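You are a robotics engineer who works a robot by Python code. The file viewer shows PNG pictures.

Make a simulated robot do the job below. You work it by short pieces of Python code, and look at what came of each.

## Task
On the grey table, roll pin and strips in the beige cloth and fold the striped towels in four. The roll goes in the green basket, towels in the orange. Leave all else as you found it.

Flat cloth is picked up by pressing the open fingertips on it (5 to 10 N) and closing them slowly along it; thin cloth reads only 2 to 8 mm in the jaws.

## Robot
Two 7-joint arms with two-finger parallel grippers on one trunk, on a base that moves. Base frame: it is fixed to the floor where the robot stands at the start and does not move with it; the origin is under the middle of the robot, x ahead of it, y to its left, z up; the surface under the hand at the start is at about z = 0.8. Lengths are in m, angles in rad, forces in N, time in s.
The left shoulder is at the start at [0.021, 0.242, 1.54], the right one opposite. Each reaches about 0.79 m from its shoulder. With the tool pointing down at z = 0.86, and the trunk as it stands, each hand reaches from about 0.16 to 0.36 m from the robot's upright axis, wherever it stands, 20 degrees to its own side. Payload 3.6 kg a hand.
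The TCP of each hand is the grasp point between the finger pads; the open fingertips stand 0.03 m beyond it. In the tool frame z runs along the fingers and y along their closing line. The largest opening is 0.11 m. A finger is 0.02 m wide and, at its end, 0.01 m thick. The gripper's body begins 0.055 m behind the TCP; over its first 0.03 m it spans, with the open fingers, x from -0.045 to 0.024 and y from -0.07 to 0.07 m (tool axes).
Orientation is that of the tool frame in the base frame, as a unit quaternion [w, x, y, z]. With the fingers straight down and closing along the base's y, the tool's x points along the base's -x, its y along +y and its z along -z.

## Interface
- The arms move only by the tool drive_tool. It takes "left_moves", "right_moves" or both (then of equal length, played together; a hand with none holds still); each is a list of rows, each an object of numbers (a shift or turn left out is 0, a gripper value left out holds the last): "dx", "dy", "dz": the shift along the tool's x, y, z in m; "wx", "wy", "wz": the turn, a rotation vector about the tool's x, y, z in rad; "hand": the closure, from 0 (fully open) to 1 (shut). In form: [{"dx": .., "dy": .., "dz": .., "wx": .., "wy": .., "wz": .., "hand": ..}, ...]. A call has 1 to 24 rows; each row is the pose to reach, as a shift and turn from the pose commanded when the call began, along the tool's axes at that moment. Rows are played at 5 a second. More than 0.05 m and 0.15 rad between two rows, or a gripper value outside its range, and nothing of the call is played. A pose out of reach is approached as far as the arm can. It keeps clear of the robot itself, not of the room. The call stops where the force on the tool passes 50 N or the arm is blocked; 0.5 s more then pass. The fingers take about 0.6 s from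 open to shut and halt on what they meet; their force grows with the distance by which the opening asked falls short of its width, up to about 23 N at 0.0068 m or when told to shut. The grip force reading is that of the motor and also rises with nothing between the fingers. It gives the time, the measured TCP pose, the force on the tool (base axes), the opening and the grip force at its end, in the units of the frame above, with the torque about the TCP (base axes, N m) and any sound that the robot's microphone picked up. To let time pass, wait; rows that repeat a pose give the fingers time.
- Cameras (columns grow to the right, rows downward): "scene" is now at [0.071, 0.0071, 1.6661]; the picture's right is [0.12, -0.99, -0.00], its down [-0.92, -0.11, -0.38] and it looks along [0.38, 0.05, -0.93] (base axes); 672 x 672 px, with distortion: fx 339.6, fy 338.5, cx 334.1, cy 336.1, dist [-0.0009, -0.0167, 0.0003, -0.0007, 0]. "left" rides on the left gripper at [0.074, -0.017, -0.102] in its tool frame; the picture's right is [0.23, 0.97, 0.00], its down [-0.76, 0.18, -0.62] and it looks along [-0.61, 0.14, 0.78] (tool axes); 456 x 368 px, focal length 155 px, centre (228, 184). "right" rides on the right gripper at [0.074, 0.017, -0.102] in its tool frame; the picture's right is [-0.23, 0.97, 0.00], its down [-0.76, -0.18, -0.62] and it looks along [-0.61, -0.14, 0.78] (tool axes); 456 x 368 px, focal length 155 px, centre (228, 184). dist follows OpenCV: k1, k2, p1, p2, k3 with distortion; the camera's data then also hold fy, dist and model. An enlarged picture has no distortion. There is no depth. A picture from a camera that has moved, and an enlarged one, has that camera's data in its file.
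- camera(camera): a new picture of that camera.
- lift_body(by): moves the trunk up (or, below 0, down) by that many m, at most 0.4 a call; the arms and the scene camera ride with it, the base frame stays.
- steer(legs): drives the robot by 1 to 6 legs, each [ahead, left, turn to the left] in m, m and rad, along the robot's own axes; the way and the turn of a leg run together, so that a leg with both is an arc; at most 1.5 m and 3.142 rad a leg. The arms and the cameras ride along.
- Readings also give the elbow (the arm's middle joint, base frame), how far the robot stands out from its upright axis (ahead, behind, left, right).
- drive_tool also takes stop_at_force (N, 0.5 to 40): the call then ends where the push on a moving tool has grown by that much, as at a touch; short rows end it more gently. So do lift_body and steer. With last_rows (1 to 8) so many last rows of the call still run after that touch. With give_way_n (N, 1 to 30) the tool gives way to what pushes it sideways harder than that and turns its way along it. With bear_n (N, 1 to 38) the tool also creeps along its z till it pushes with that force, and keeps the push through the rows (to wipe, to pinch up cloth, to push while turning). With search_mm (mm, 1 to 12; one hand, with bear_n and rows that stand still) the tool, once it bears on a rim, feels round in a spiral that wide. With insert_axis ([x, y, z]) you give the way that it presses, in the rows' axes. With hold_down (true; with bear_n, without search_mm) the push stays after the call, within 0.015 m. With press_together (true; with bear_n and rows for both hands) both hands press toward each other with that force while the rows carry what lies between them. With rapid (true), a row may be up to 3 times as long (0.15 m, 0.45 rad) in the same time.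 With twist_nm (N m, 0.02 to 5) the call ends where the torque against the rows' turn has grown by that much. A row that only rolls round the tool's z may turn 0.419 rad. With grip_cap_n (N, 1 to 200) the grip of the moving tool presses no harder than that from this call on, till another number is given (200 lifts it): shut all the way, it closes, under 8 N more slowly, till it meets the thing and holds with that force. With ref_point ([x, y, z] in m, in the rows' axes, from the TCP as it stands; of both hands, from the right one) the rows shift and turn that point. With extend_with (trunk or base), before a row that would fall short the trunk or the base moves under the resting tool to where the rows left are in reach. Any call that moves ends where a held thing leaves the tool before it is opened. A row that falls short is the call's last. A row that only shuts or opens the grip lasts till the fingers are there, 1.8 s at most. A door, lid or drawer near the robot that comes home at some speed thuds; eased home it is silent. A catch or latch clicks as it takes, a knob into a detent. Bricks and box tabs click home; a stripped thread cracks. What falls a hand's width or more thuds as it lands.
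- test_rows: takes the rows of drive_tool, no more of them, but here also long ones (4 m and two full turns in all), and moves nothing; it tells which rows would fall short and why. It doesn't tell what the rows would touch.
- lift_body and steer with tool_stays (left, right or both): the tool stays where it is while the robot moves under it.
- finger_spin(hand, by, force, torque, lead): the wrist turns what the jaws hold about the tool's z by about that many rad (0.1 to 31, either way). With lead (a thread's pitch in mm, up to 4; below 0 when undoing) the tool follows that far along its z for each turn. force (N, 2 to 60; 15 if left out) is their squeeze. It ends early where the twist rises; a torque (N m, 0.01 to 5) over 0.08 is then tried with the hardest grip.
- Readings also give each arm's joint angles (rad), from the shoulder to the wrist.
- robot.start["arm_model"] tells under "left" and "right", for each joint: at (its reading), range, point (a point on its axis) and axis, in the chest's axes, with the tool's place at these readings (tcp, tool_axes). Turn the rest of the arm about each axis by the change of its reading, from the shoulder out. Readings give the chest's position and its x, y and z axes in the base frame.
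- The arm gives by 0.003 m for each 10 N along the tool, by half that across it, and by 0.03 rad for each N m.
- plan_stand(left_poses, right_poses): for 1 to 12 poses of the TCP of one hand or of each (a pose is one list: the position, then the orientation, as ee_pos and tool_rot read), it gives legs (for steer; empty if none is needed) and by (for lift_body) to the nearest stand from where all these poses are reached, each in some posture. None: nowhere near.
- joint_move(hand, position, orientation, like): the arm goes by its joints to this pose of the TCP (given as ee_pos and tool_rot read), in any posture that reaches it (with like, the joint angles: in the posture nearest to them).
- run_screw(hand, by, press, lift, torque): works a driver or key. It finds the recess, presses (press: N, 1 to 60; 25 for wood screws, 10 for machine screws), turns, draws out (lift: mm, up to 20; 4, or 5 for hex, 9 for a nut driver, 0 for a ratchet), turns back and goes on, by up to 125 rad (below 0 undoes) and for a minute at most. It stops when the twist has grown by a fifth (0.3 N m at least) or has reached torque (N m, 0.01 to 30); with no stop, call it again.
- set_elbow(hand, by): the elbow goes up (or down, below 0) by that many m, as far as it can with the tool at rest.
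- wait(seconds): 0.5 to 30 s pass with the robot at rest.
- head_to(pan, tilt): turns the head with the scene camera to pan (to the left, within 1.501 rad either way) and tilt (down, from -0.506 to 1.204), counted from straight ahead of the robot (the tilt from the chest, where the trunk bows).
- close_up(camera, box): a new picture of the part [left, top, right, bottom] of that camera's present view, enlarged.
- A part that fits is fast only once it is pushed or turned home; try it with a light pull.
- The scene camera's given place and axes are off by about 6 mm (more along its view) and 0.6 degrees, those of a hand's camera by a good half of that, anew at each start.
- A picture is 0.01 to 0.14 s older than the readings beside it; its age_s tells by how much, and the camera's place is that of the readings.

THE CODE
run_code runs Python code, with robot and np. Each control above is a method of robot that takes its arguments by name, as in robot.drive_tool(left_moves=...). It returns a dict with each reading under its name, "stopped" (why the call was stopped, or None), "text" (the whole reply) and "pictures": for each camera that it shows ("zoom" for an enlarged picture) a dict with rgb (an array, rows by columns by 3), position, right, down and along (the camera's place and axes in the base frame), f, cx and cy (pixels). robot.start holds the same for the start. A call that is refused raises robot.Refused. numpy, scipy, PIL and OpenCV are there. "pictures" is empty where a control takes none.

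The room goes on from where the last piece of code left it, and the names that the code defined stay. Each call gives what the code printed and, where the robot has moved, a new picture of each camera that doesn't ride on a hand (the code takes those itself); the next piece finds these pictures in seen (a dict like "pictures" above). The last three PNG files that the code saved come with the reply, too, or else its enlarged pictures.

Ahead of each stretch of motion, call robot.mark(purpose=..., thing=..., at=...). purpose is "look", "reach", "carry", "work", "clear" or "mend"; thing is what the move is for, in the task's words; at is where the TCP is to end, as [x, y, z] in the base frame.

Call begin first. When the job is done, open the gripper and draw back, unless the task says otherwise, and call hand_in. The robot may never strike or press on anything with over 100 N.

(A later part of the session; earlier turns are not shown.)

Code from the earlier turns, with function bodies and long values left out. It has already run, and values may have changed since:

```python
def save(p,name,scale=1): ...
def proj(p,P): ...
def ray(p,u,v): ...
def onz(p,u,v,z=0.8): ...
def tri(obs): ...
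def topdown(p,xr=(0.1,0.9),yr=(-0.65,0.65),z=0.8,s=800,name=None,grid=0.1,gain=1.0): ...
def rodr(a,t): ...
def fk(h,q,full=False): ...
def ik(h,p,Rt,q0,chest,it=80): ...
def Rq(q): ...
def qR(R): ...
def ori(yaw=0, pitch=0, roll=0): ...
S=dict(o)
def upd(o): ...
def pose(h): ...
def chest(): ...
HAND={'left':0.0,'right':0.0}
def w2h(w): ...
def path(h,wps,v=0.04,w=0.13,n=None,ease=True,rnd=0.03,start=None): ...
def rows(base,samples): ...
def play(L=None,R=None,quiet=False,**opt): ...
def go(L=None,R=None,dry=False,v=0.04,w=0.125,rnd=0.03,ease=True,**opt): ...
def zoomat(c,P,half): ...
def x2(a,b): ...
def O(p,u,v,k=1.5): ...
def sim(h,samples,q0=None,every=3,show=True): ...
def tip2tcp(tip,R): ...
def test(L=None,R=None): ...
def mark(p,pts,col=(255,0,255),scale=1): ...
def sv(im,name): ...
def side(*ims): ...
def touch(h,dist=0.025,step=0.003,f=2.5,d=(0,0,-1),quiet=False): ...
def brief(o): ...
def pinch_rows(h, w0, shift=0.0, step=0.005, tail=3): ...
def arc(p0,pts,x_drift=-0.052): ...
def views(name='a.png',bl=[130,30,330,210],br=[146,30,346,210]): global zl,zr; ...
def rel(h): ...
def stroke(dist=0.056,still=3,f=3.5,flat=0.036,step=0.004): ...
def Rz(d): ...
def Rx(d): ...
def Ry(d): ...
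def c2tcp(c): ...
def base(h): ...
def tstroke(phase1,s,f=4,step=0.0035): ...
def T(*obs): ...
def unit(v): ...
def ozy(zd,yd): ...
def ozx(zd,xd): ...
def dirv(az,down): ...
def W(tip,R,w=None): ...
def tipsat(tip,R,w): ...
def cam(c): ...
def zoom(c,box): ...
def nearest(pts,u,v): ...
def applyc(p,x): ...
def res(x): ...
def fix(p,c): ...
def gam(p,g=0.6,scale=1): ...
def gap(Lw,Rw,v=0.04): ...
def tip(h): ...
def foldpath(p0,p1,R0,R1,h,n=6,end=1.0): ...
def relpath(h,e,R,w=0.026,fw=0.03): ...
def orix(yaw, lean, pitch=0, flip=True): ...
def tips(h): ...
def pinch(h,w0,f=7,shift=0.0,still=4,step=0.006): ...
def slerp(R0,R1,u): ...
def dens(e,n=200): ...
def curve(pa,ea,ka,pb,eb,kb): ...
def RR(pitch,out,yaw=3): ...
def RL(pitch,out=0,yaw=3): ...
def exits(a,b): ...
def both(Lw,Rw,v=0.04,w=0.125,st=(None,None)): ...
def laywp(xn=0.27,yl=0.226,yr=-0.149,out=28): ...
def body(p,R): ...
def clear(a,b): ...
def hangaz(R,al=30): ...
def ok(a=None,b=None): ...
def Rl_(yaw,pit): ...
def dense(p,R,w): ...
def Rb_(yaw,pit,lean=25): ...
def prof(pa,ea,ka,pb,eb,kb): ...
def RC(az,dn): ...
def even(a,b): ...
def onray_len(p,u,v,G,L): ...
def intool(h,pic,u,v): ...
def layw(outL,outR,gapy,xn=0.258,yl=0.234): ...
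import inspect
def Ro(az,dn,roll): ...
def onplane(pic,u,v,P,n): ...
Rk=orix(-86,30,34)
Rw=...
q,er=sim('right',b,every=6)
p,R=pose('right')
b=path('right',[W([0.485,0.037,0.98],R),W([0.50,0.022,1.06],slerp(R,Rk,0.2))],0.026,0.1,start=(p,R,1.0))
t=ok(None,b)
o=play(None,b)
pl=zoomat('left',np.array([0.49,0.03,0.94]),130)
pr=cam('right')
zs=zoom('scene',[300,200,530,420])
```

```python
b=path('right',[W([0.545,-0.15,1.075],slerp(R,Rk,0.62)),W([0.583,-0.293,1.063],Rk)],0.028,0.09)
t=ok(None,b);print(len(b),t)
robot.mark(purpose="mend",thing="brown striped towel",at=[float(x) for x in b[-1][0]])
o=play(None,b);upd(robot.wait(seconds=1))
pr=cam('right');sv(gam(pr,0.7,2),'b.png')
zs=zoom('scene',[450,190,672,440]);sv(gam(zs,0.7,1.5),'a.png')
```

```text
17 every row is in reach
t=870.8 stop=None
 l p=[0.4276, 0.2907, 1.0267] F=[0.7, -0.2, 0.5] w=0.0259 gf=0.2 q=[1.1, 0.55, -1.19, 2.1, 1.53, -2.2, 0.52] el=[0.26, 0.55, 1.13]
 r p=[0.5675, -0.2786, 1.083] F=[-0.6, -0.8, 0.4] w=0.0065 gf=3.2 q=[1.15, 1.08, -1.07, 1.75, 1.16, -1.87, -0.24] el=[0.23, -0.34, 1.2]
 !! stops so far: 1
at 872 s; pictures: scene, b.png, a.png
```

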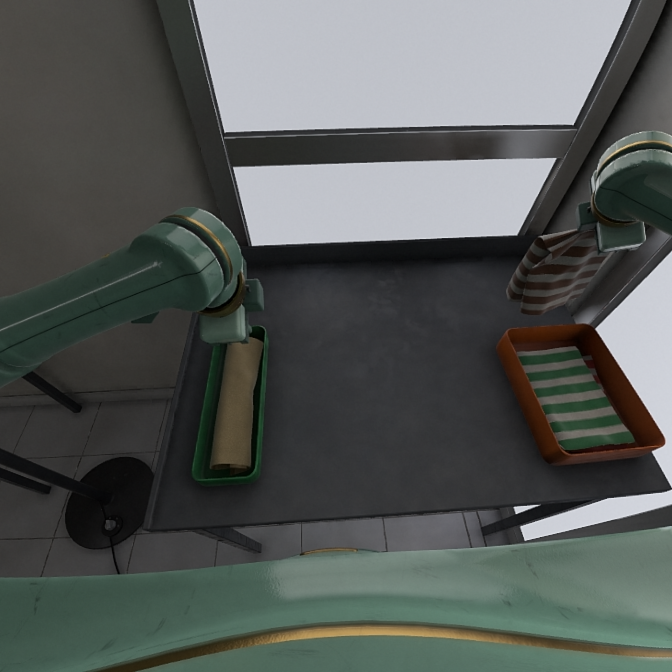

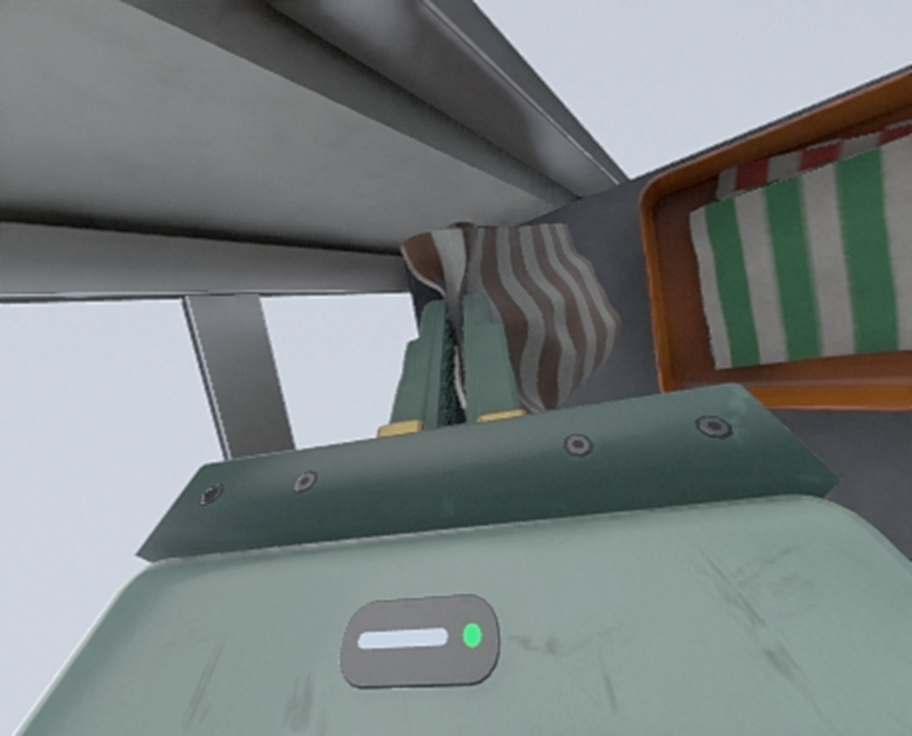

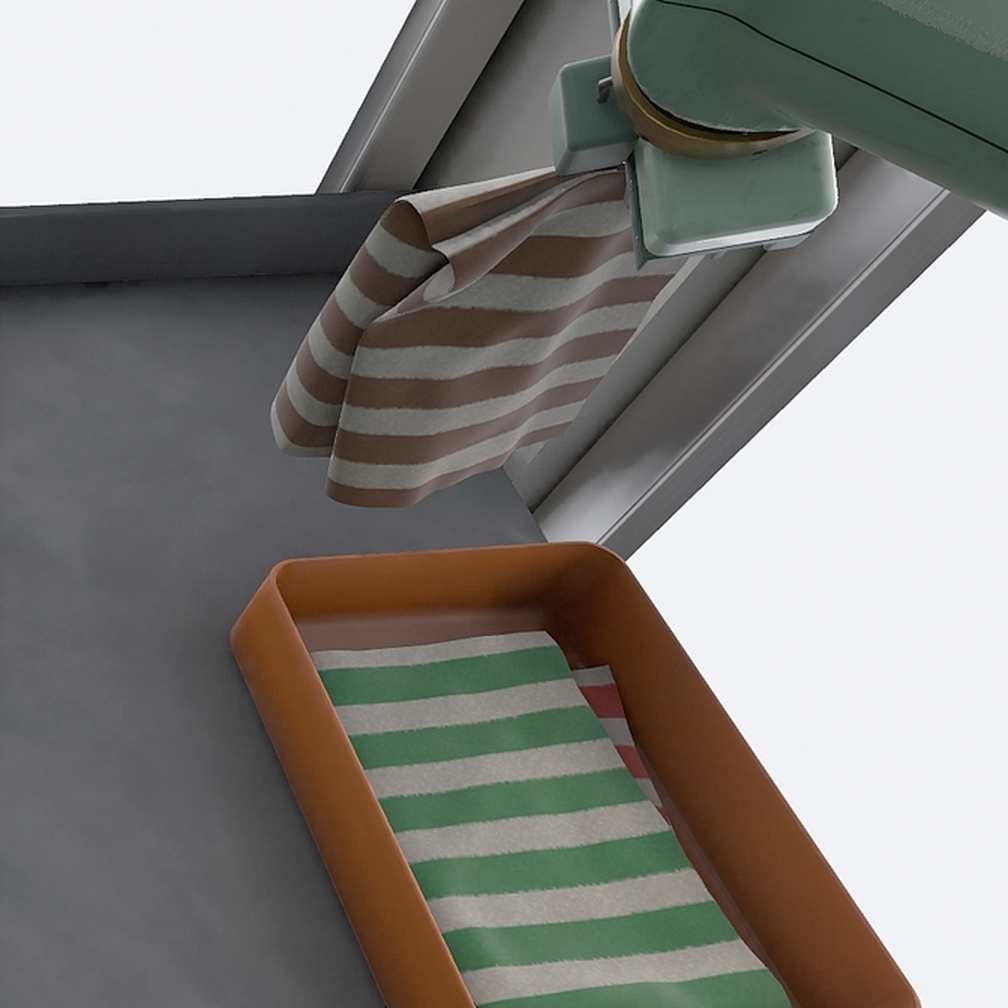

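```python
for z in (0.87,):
    print('scene',[np.round(onz(zs,u/1.5,v/1.5,z),3).tolist() for u,v in [(280,448),(328,497),(410,505),(470,478),(505,466),(540,440)]])
    print('hand',[np.round(onz(pr,u/2,v/2,z),3).tolist() for u,v in [(568,225),(578,255),(620,320),(610,355)]])
print('rim',[np.round(onz(zs,u/1.5,v/1.5,0.855),3).tolist() for u,v in [(285,560),(440,552),(600,543),(270,585),(630,570)]])
print('green',[np.round(onz(zs,u/1.5,v/1.5,0.822),3).tolist() for u,v in [(310,652),(548,631),(785,1005)]],[np.round(onz(pr,u/2,v/2,0.822),3).tolist() for u,v in [(690,212),(718,368),(905,352),(880,150)]])
zr=zoomat('right',np.array([0.58,-0.30,0.92]),70);sv(gam(zr,0.6,2),'a.png')
```

```text
scene [[0.6, -0.22, 0.87], [0.566, -0.236, 0.87], [0.561, -0.278, 0.87], [0.58, -0.317, 0.87], [0.589, -0.339, 0.87], [0.608, -0.366, 0.87]]
hand [[0.595, -0.365, 0.87], [0.588, -0.337, 0.87], [0.555, -0.273, 0.87], [0.565, -0.241, 0.87]]
rim [[0.535, -0.21, 0.855], [0.541, -0.294, 0.855], [0.548, -0.382, 0.855], [0.519, -0.197, 0.855], [0.53, -0.39, 0.855]]
green [[0.499, -0.227, 0.822], [0.514, -0.36, 0.822], [0.312, -0.382, 0.822]] [[0.507, -0.357, 0.822], [0.489, -0.219, 0.822], [0.391, -0.23, 0.822], [0.407, -0.364, 0.822]]
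at 872 s; pictures: a.png
```

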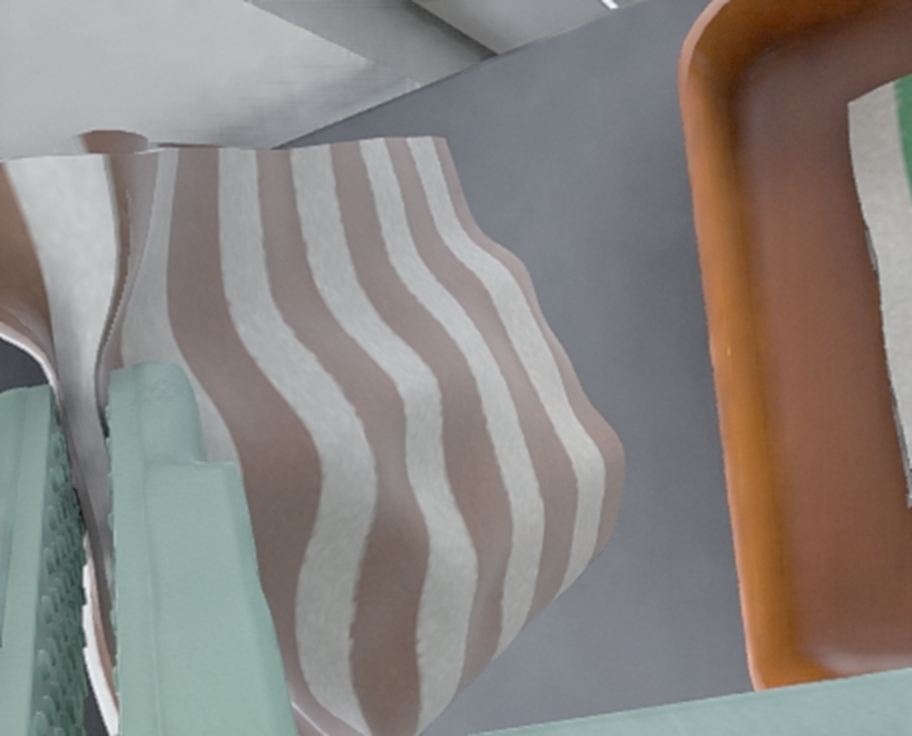

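```python
Rw=[W([0.592,-0.293,1.005],Rl_(-83,35)),W([0.525,-0.302,0.995],Rl_(-81,38)),W([0.47,-0.308,0.974],Rl_(-80,38)),W([0.42,-0.315,0.944],Rl_(-79,35)),W([0.381,-0.323,0.911],Rl_(-79,31)),W([0.355,-0.329,0.878],Rl_(-79,27))]
b=path('right',Rw,0.018,0.09,rnd=0.015)
t=ok(None,b);print(len(b),t);q,er=sim('right',b,every=8);print(er[:,1].min())
if 'every row' in t and er[:,1].min()>-0.42:
    robot.mark(purpose="mend",thing="brown striped towel",at=[float(x) for x in b[-1][0]])
    o=play(None,b)
    pr=cam('right');sv(gam(pr,0.7,2),'b.png')
    zs=zoom('scene',[485,300,672,487]);sv(gam(zs,0.7,1.5),'a.png')
```

```text
22 every row is in reach
r 0 [ 0.568 -0.279  1.074] el [ 0.23 -0.34  1.19] q [ 1.14  1.08 -1.08  1.74  1.13 -1.83 -0.25] err 0.0001
r 8 [ 0.496 -0.29   1.011] el [ 0.16 -0.38  1.2 ] q [ 0.9   1.31 -1.15  2.01  0.85 -1.55 -0.12] err 0.0000
r 16 [ 0.38  -0.307  0.946] el [ 0.1  -0.4   1.24] q [ 0.68  1.53 -1.31  2.22  0.61 -1.41  0.08] err 0.0000
r 21 [ 0.341 -0.316  0.901] el [ 0.1  -0.4   1.23] q [ 0.6   1.52 -1.39  2.18  0.54 -1.38  0.11] err 0.0001
-0.3961688242515956
t=877.5 stop=None
 l p=[0.4275, 0.2906, 1.0268] F=[0.9, -0.3, 0.5] w=0.0259 gf=0.0 q=[1.1, 0.55, -1.19, 2.1, 1.53, -2.2, 0.52] el=[0.26, 0.55, 1.13]
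 r p=[0.341, -0.3151, 0.9015] F=[-0.7, -0.3, 0.4] w=0.0065 gf=3.3 q=[0.55, 1.52, -1.34, 2.18, 0.53, -1.38, 0.11] el=[0.1, -0.4, 1.23]
 !! stops so far: 1
at 877 s; pictures: scene, b.png, a.png
```

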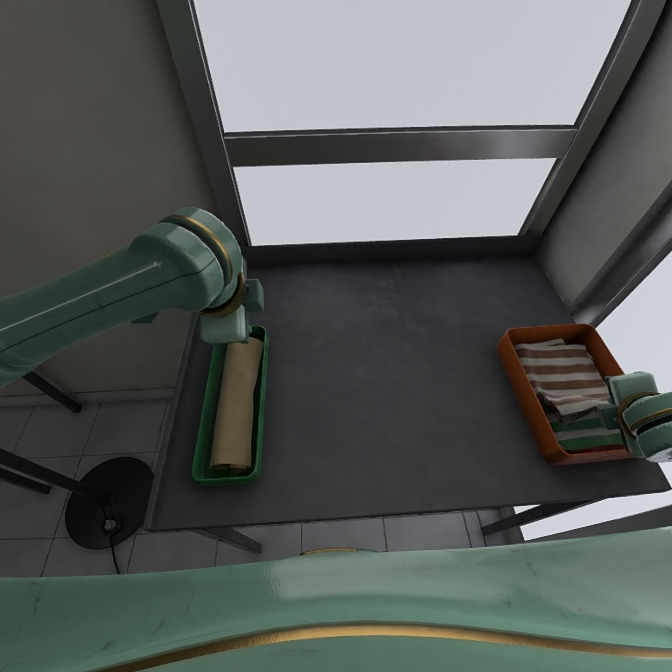

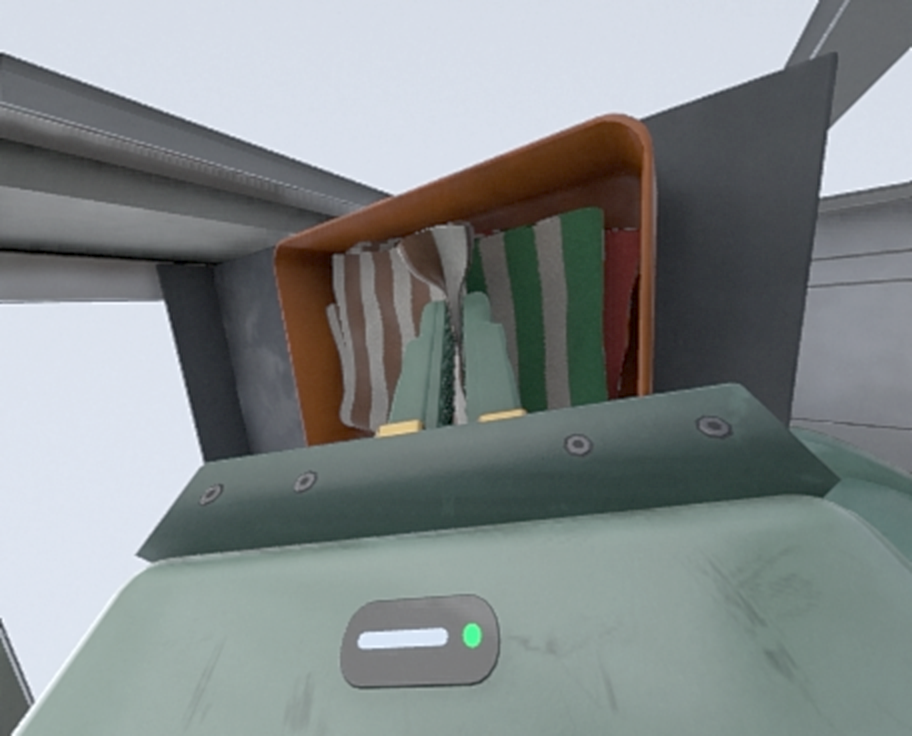

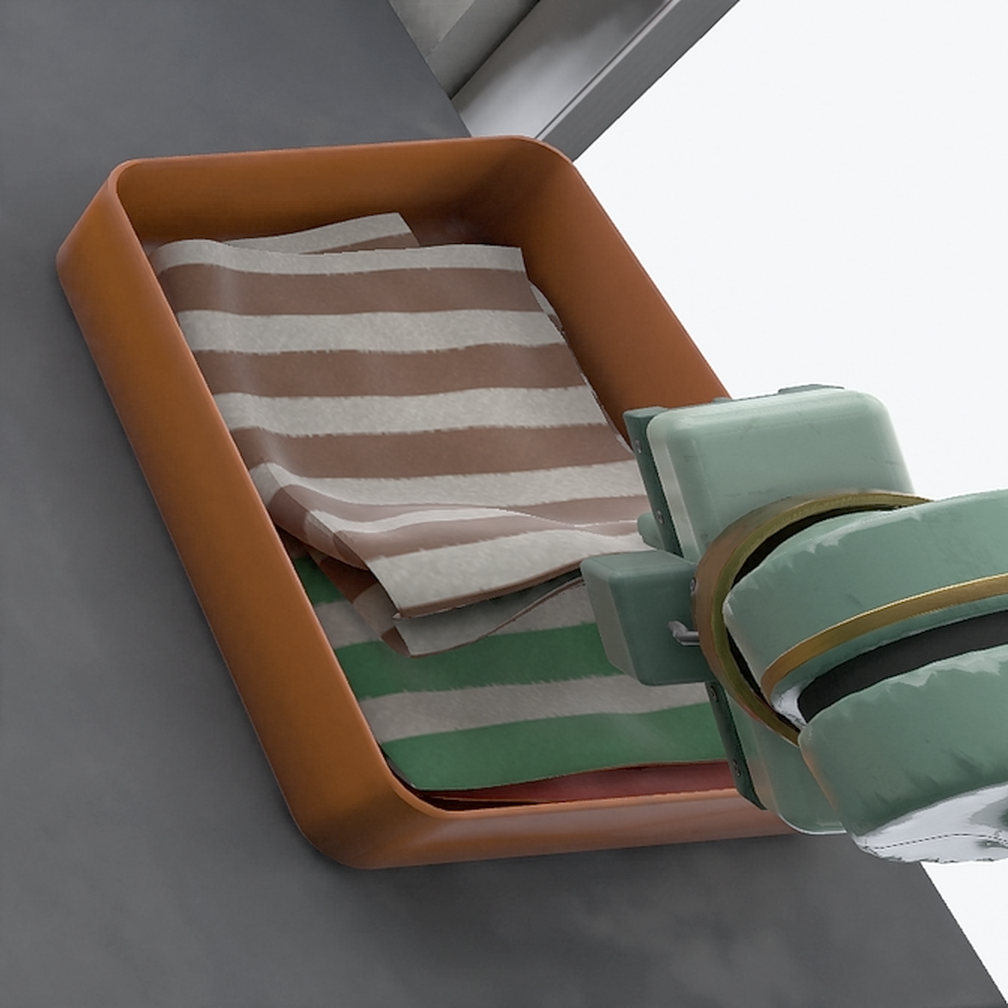

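```python
zr=zoomat('right',np.array([0.47,-0.31,0.83]),55);sv(gam(zr,0.6,2.5),'b.png')
zs2=zoom('scene',[505,325,625,430]);sv(gam(zs2,0.6,1.5),'a.png')
topdown(zs,(0.27,0.56),(-0.44,-0.19),0.83,3200,'c.png',0.05,1.4)
```

```text
at 877 s; pictures: b.png, a.png, c.png
```

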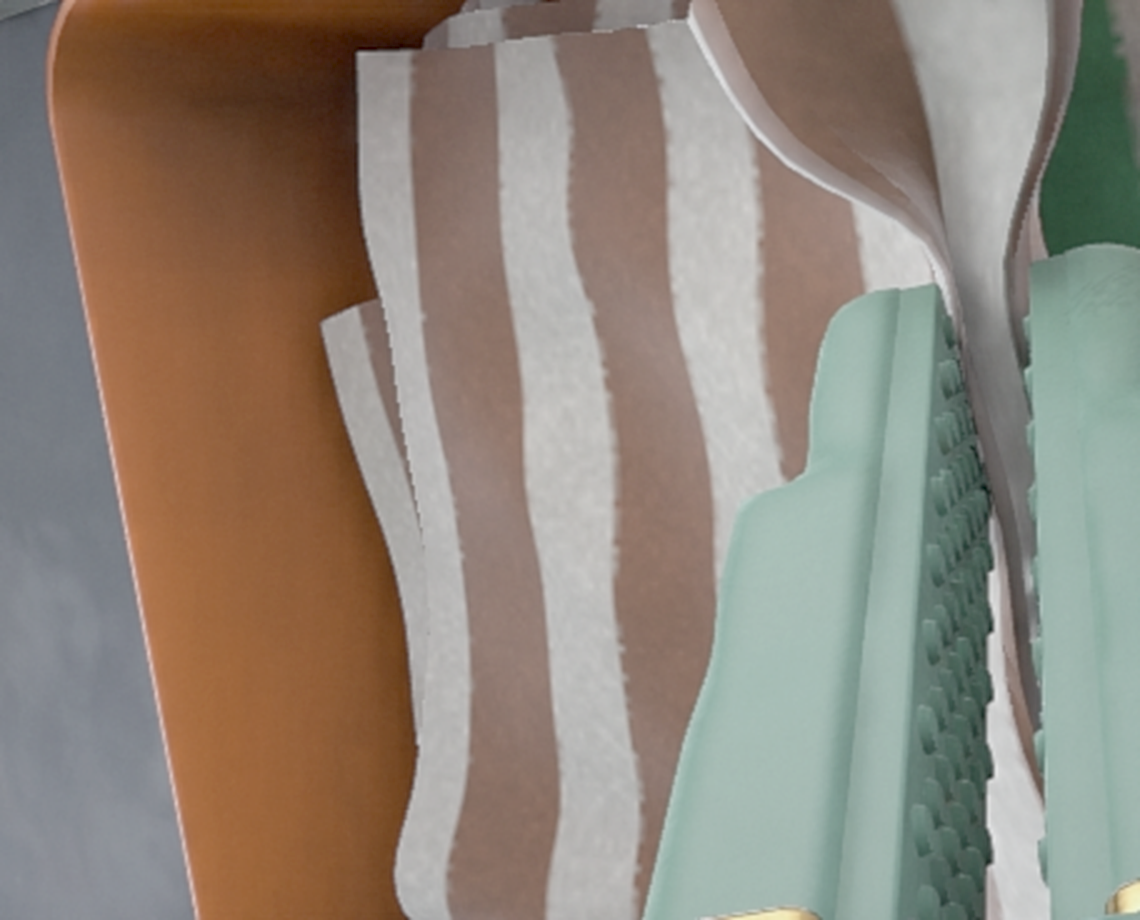

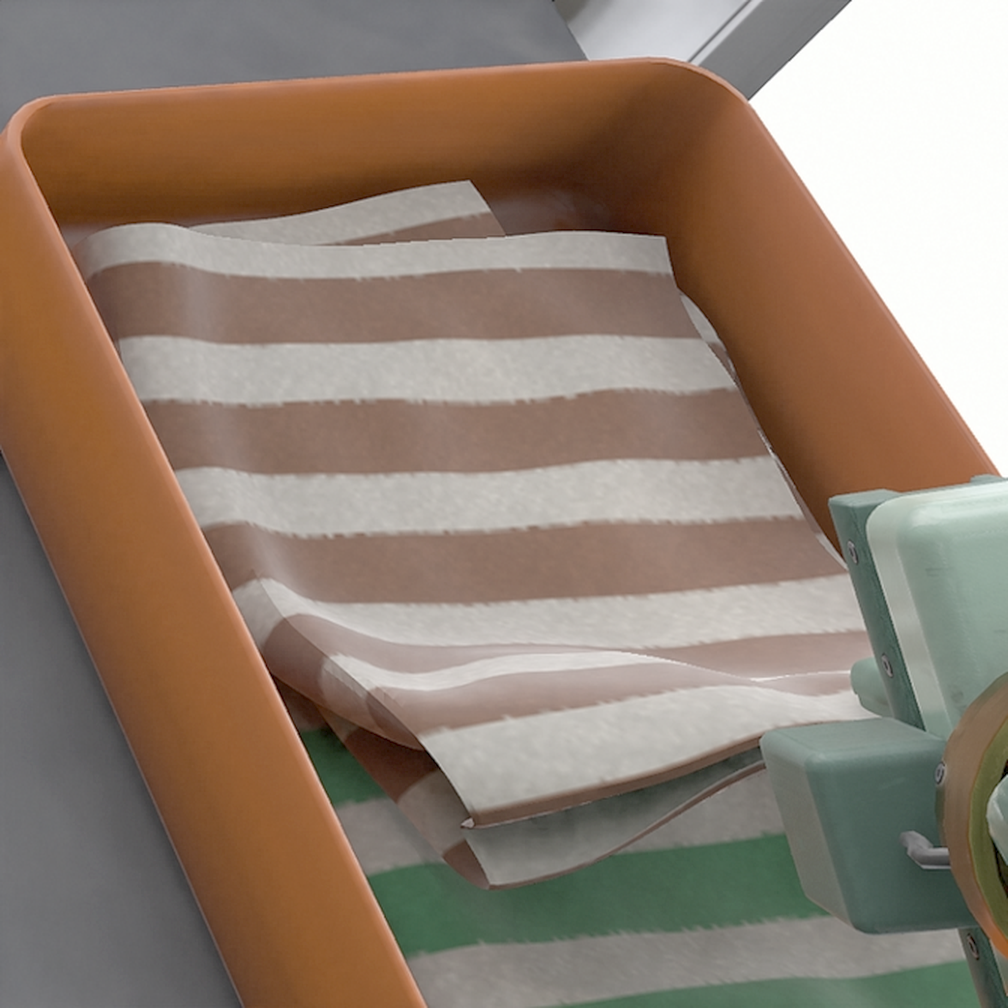

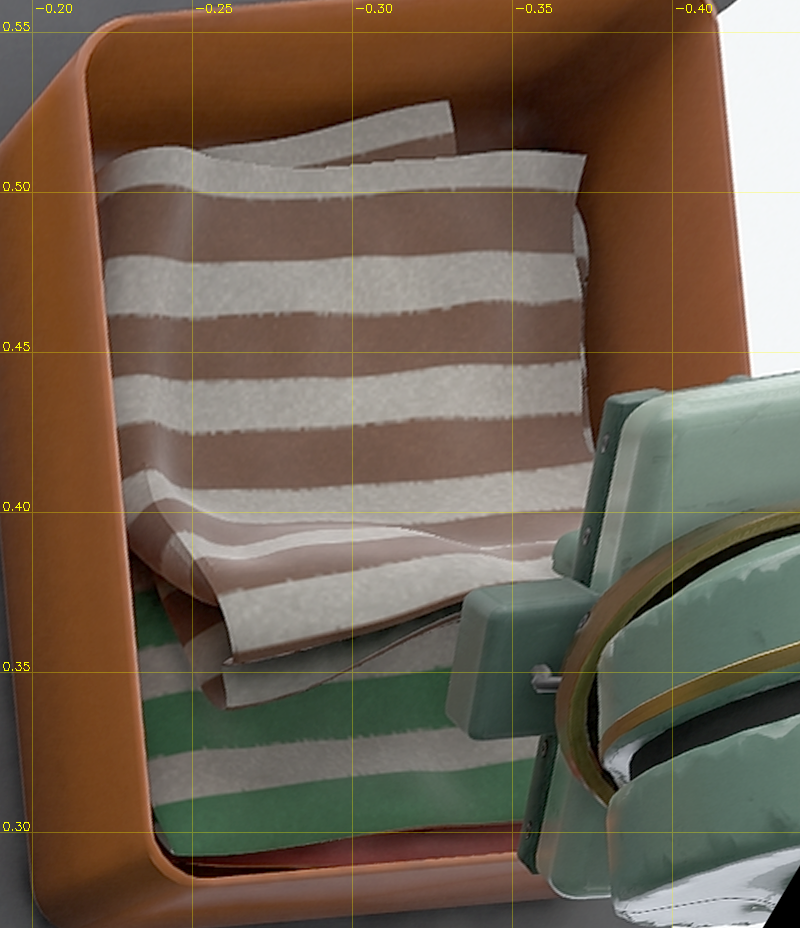

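```python
zr=zoom('right',[185,100,265,165]);sv(gam(zr,0.6,2.5),'a.png')
zr2=zoom('right',[190,150,270,215]);sv(gam(zr2,0.6,2.5),'b.png')
zs3=zoom('scene',[535,385,610,430]);sv(gam(zs3,0.6,1.5),'c.png')
```

```text
at 877 s; pictures: a.png, b.png, c.png
```

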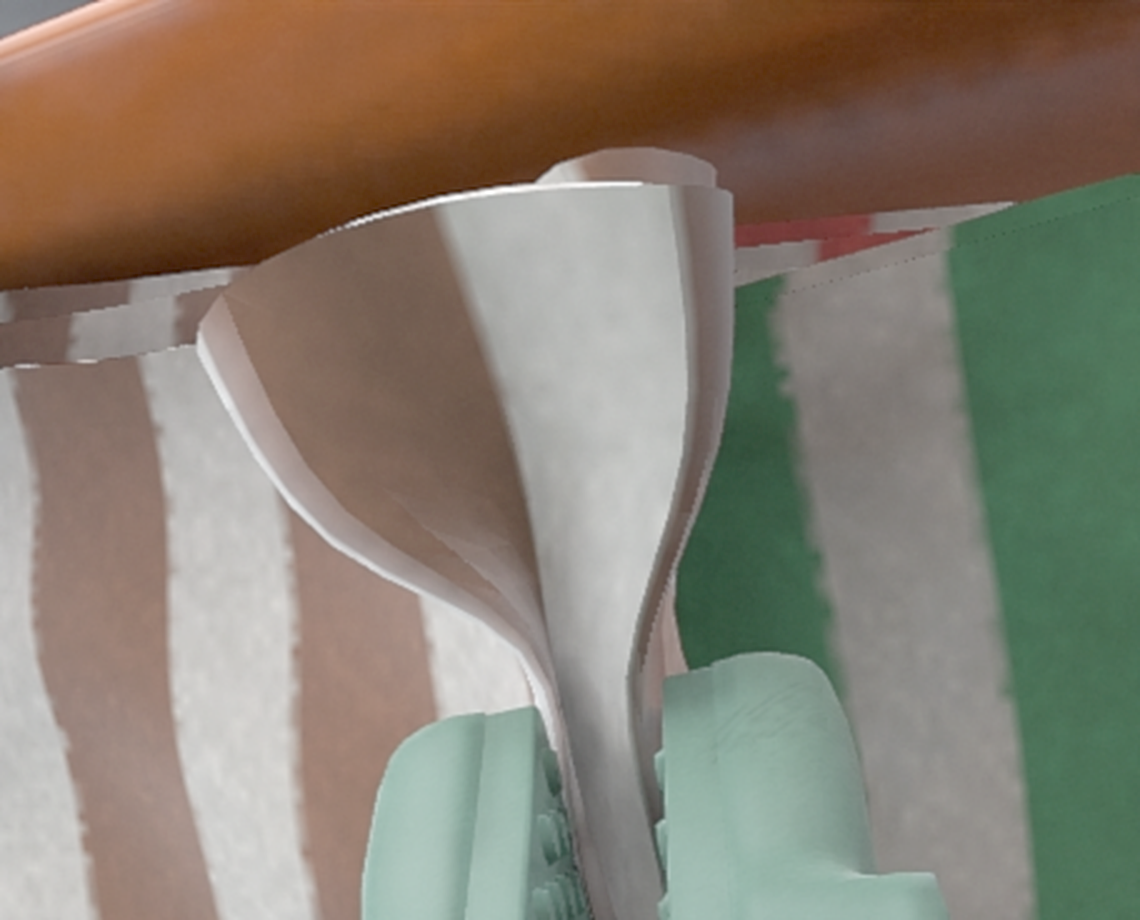

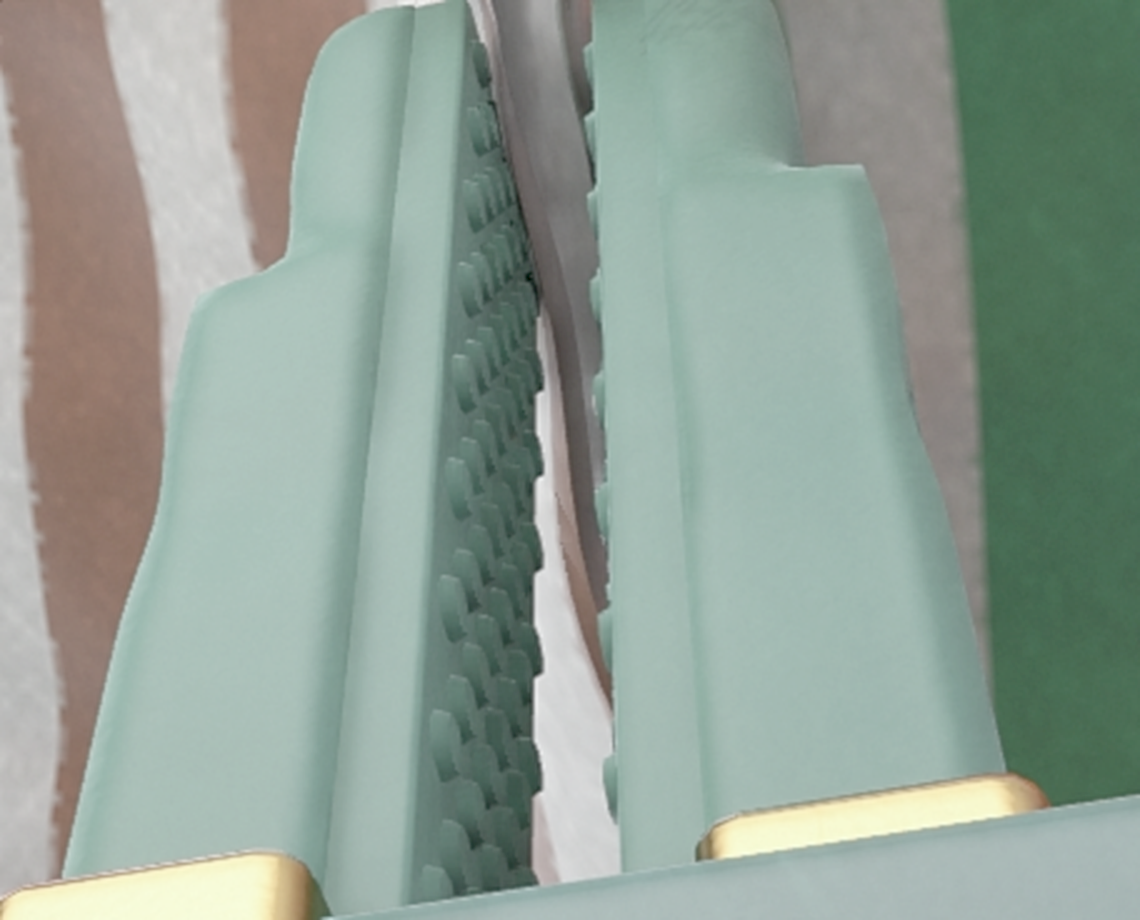

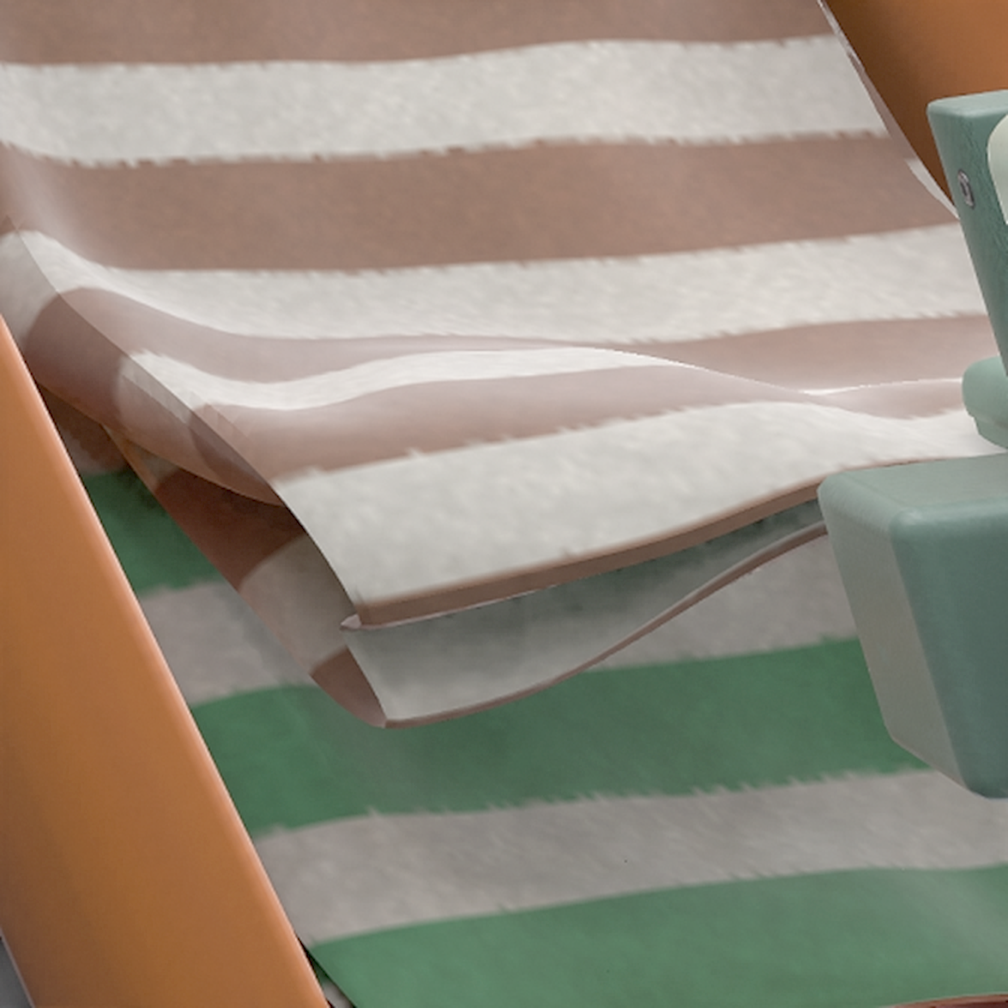

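```python
zr=zoomat('right',np.array([0.47,-0.31,0.83]),55)
c_in=T((zs2,468,181,1.5),(zr,322,322,2.5));c_top=T((zs2,665,237,1.5),(zr,357,52,2.5));print(np.linalg.norm(c_in-c_top))
T((zs2,682,292,1.5),(zr,425,45,2.5));T((zs2,150,223,1.5),(zr,396,870,2.5))
zr3=zoom('right',[125,105,265,230]);sv(gam(zr3,0.6,2.5),'a.png')
topdown(pr,(0.27,0.58),(-0.44,-0.17),0.855,2800,'b.png',0.05,1.4);topdown(zs,(0.27,0.58),(-0.44,-0.17),0.855,2800,'c.png',0.05,1.4)
```

```text
[ 0.5297 -0.3316  0.8294] [0.0013 0.0013]
[ 0.5125 -0.3753  0.8294] [0.0011 0.0011]
0.04697675447482672
[ 0.4978 -0.375   0.8268] [0.0014 0.0014]
[ 0.5083 -0.2368  0.841 ] [0.0018 0.0018]
at 877 s; pictures: a.png, b.png, c.png
```

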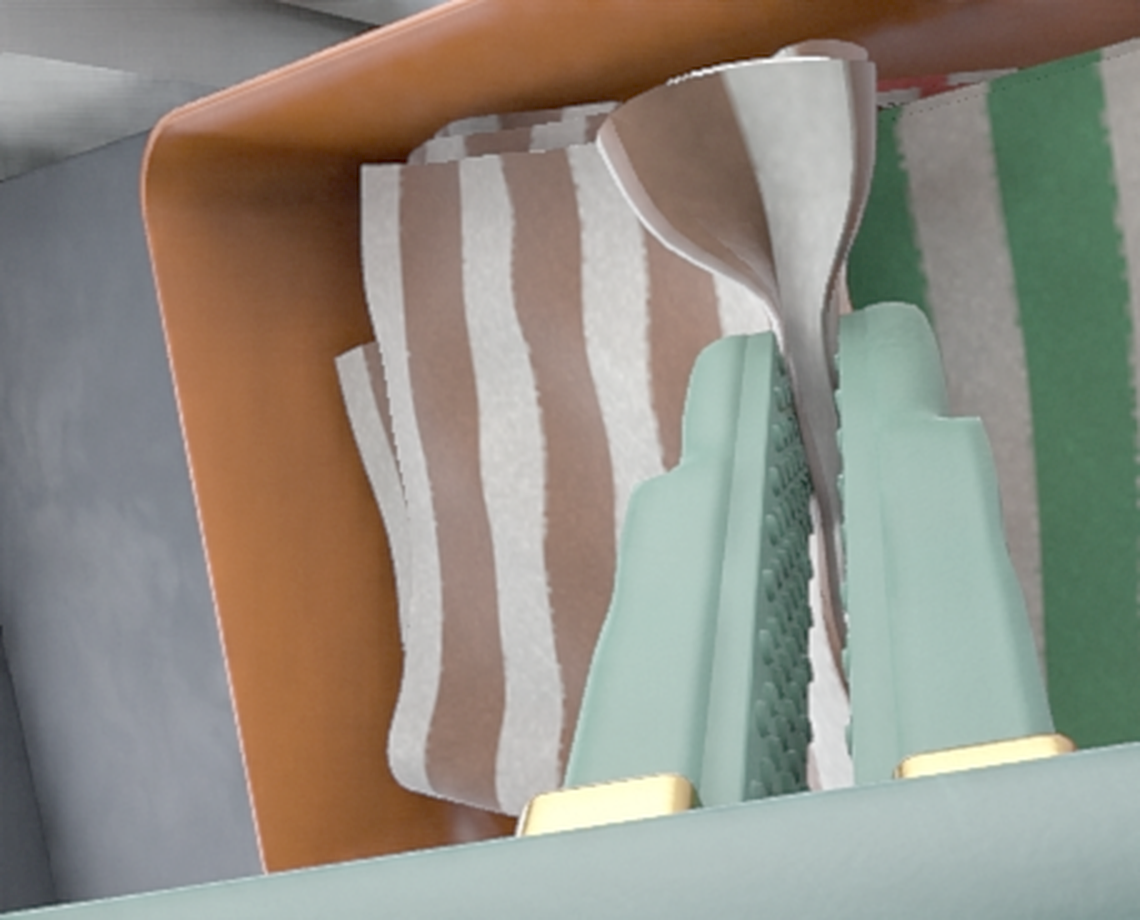

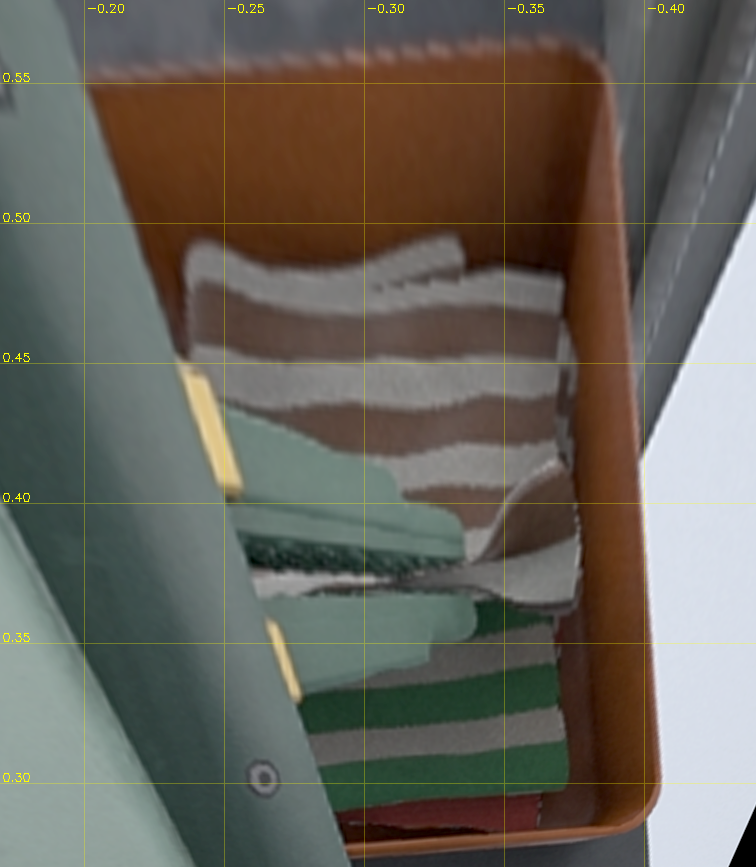

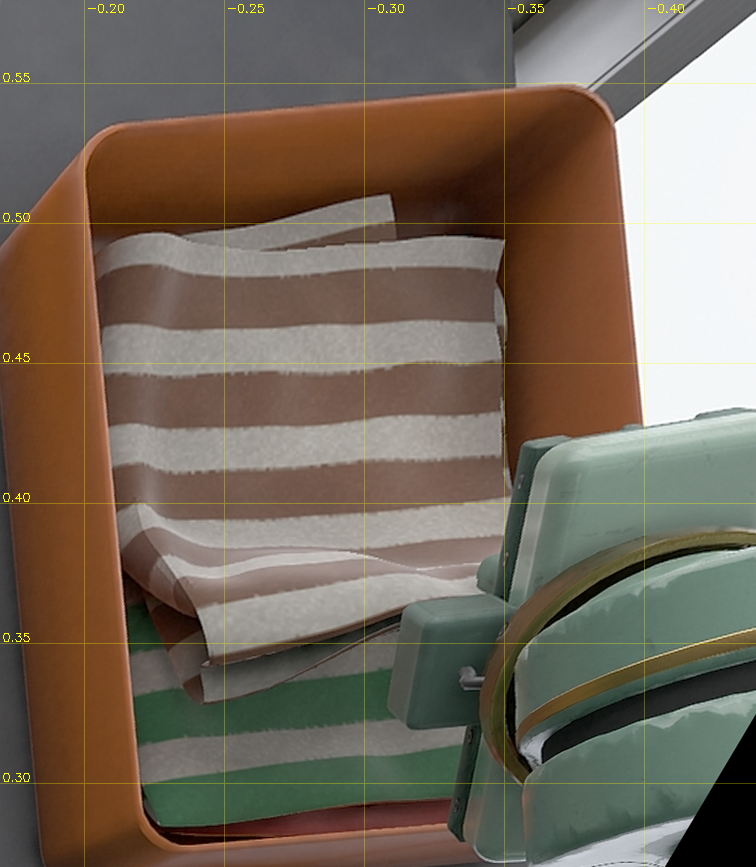

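```python
Rw=[W([0.385,-0.323,0.955],Rl_(-80,22)),W([0.435,-0.314,1.03],Rl_(-82,15)),W([0.49,-0.305,1.078],Rl_(-84,10)),W([0.592,-0.295,1.075],Rl_(-85,10))]
b=path('right',Rw,0.024,0.09,rnd=0.02)
t=ok(None,b);print(len(b),t);q,er=sim('right',b,every=6);print(er[:,1].min(),max(body(*x[:2])[:,0].max() for x in b),min(body(*x[:2])[:,1].min() for x in b))
if 'every row' in t and er[:,1].min()>-0.42:
    robot.mark(purpose="mend",thing="brown striped towel",at=[float(x) for x in b[-1][0]])
    o=play(None,b);upd(robot.wait(seconds=1))
    zr=zoomat('right',np.array([0.59,-0.32,0.95]),75);sv(gam(zr,0.6,2.5),'b.png')
    zs=zoom('scene',[450,190,672,440]);sv(gam(zs,0.7,1.5),'a.png')
```

```text
18 every row is in reach
r 0 [ 0.346 -0.314  0.913] el [ 0.1  -0.4   1.24] q [ 0.58  1.53 -1.32  2.2   0.6  -1.4   0.07] err 0.0000
r 6 [ 0.405 -0.303  1.024] el [ 0.12 -0.39  1.24] q [ 0.86  1.48 -1.06  2.2   1.31 -1.82 -0.2 ] err 0.0000
r 12 [ 0.502 -0.289  1.103] el [ 0.22 -0.35  1.21] q [ 1.19  1.11 -0.98  1.78  1.76 -2.42 -0.19] err 0.0000
r 17 [ 0.586 -0.28   1.1  ] el [ 0.29 -0.29  1.2 ] q [ 1.27  0.83 -0.95  1.35  1.51 -2.32 -0.45] err 0.0000
-0.3972110908522217 0.6448456377357377 -0.35853045058054006
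t=881.6 stop=None
 l p=[0.4277, 0.2907, 1.0267] F=[0.6, -0.5, 0.2] w=0.0259 gf=0.1 q=[1.1, 0.55, -1.19, 2.1, 1.52, -2.19, 0.52] el=[0.26, 0.55, 1.13]
 r p=[0.5876, -0.2808, 1.1] F=[-0.4, -0.1, -0.3] w=0.0062 gf=3.0 q=[1.31, 0.84, -1.01, 1.34, 1.53, -2.29, -0.45] el=[0.29, -0.29, 1.2]
 !! stops so far: 1
at 883 s; pictures: scene, b.png, a.png
```

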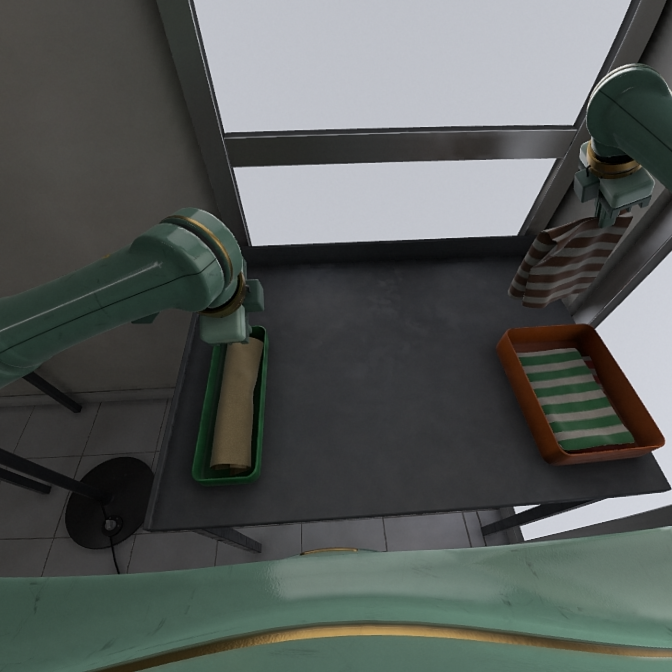

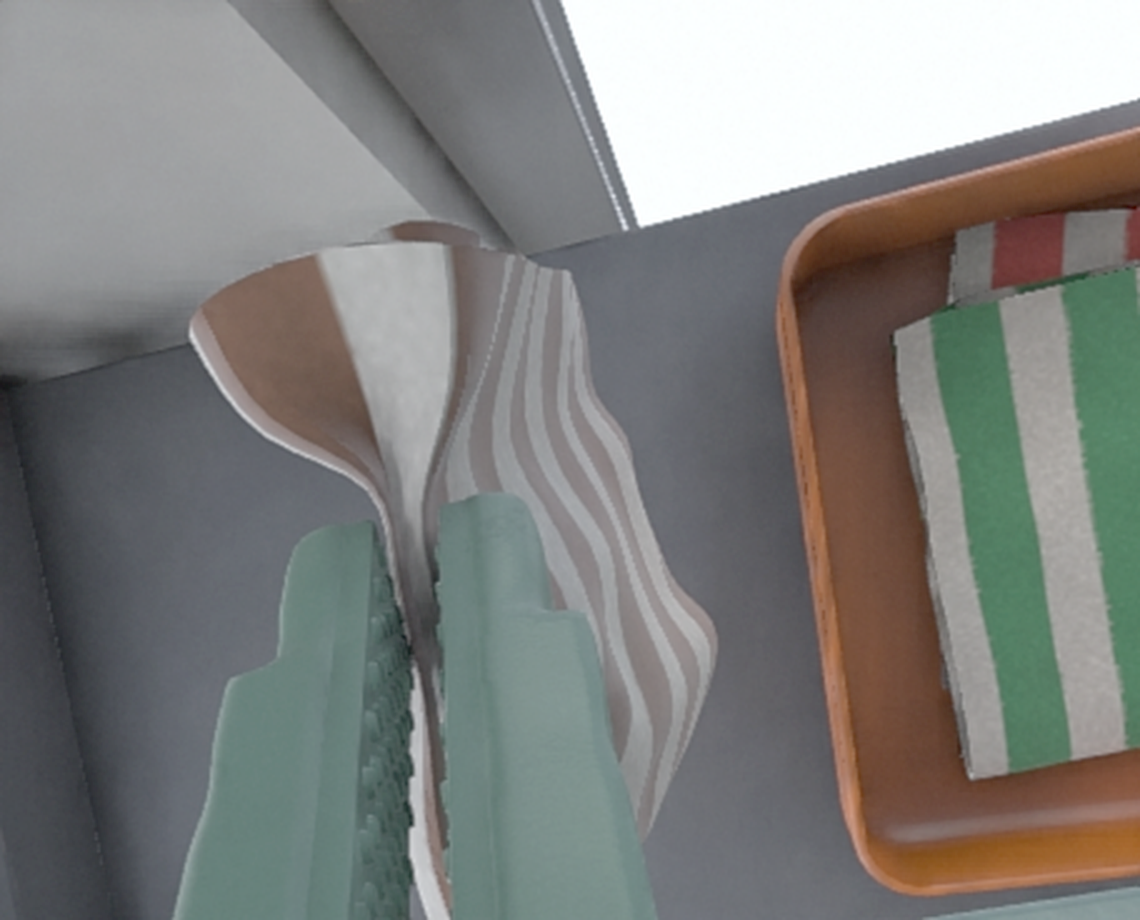

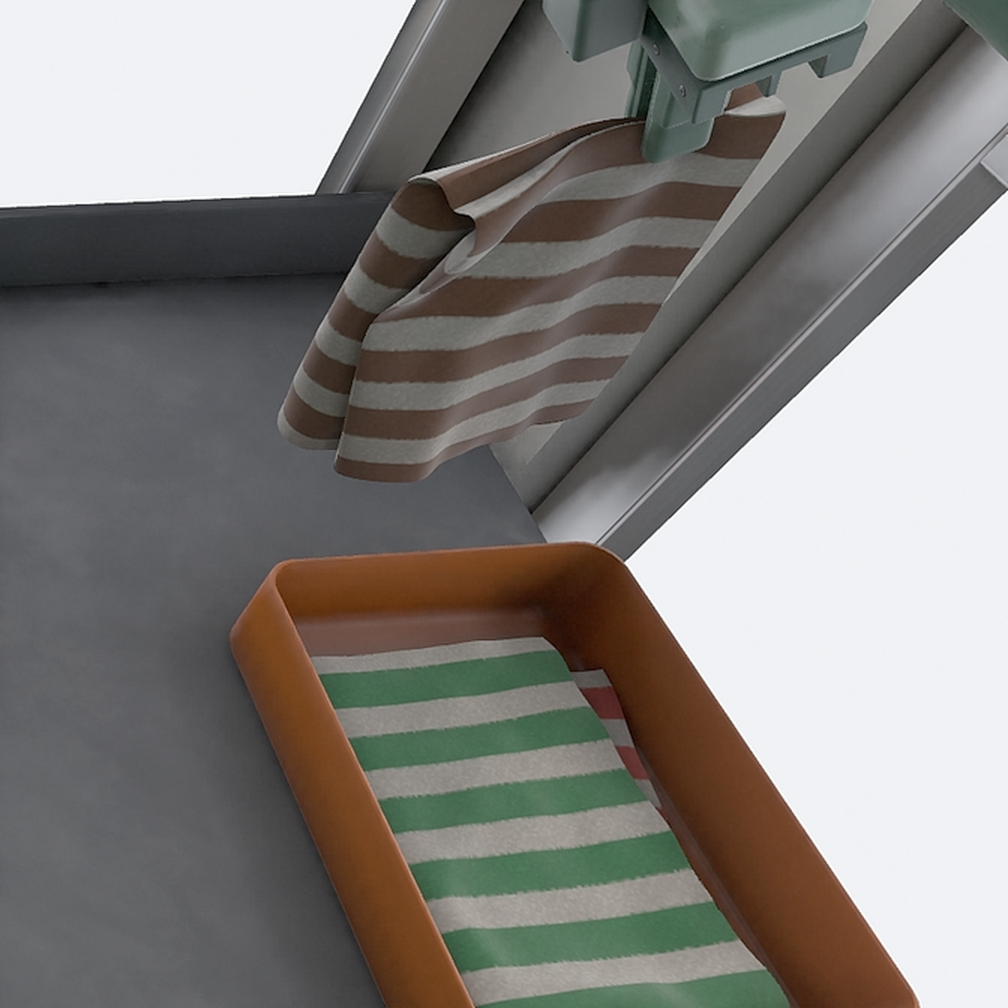

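```python
Rw=[W([0.592,-0.297,1.008],Rl_(-85,18)),W([0.525,-0.305,0.992],Rl_(-84,34)),W([0.47,-0.310,0.968],Rl_(-83,38)),W([0.42,-0.316,0.936],Rl_(-83,38)),W([0.381,-0.322,0.904],Rl_(-83,34)),W([0.355,-0.327,0.878],Rl_(-83,28))]
b=path('right',Rw,0.015,0.08,rnd=0.015)
t=ok(None,b);print(len(b),t);q,er=sim('right',b,show=False);print(er[:,1].min(),min(body(*x[:2])[:,2].min() for x in b))
if 'every row' in t and er[:,1].min()>-0.42:
    robot.mark(purpose="mend",thing="brown striped towel",at=[float(x) for x in b[-1][0]])
    o=play(None,b)
    zr=zoom('right',[125,105,265,230]);sv(gam(zr,0.6,2.5),'b.png')
    zs=zoom('scene',[485,300,672,487]);sv(gam(zs,0.7,1.5),'a.png')
```

```text
27 every row is in reach
-0.39392308689264366 0.859251811531431
t=890.1 stop=None
 l p=[0.4275, 0.2906, 1.0268] F=[0.3, -0.3, 0.7] w=0.0259 gf=0.0 q=[1.1, 0.55, -1.19, 2.1, 1.52, -2.19, 0.52] el=[0.26, 0.55, 1.13]
 r p=[0.3408, -0.3132, 0.8997] F=[-0.2, -0.5, 0.0] w=0.0062 gf=3.3 q=[0.46, 1.49, -1.24, 2.18, 0.58, -1.45, 0.18] el=[0.1, -0.39, 1.22]
 !! stops so far: 1
at 890 s; pictures: scene, b.png, a.png
```

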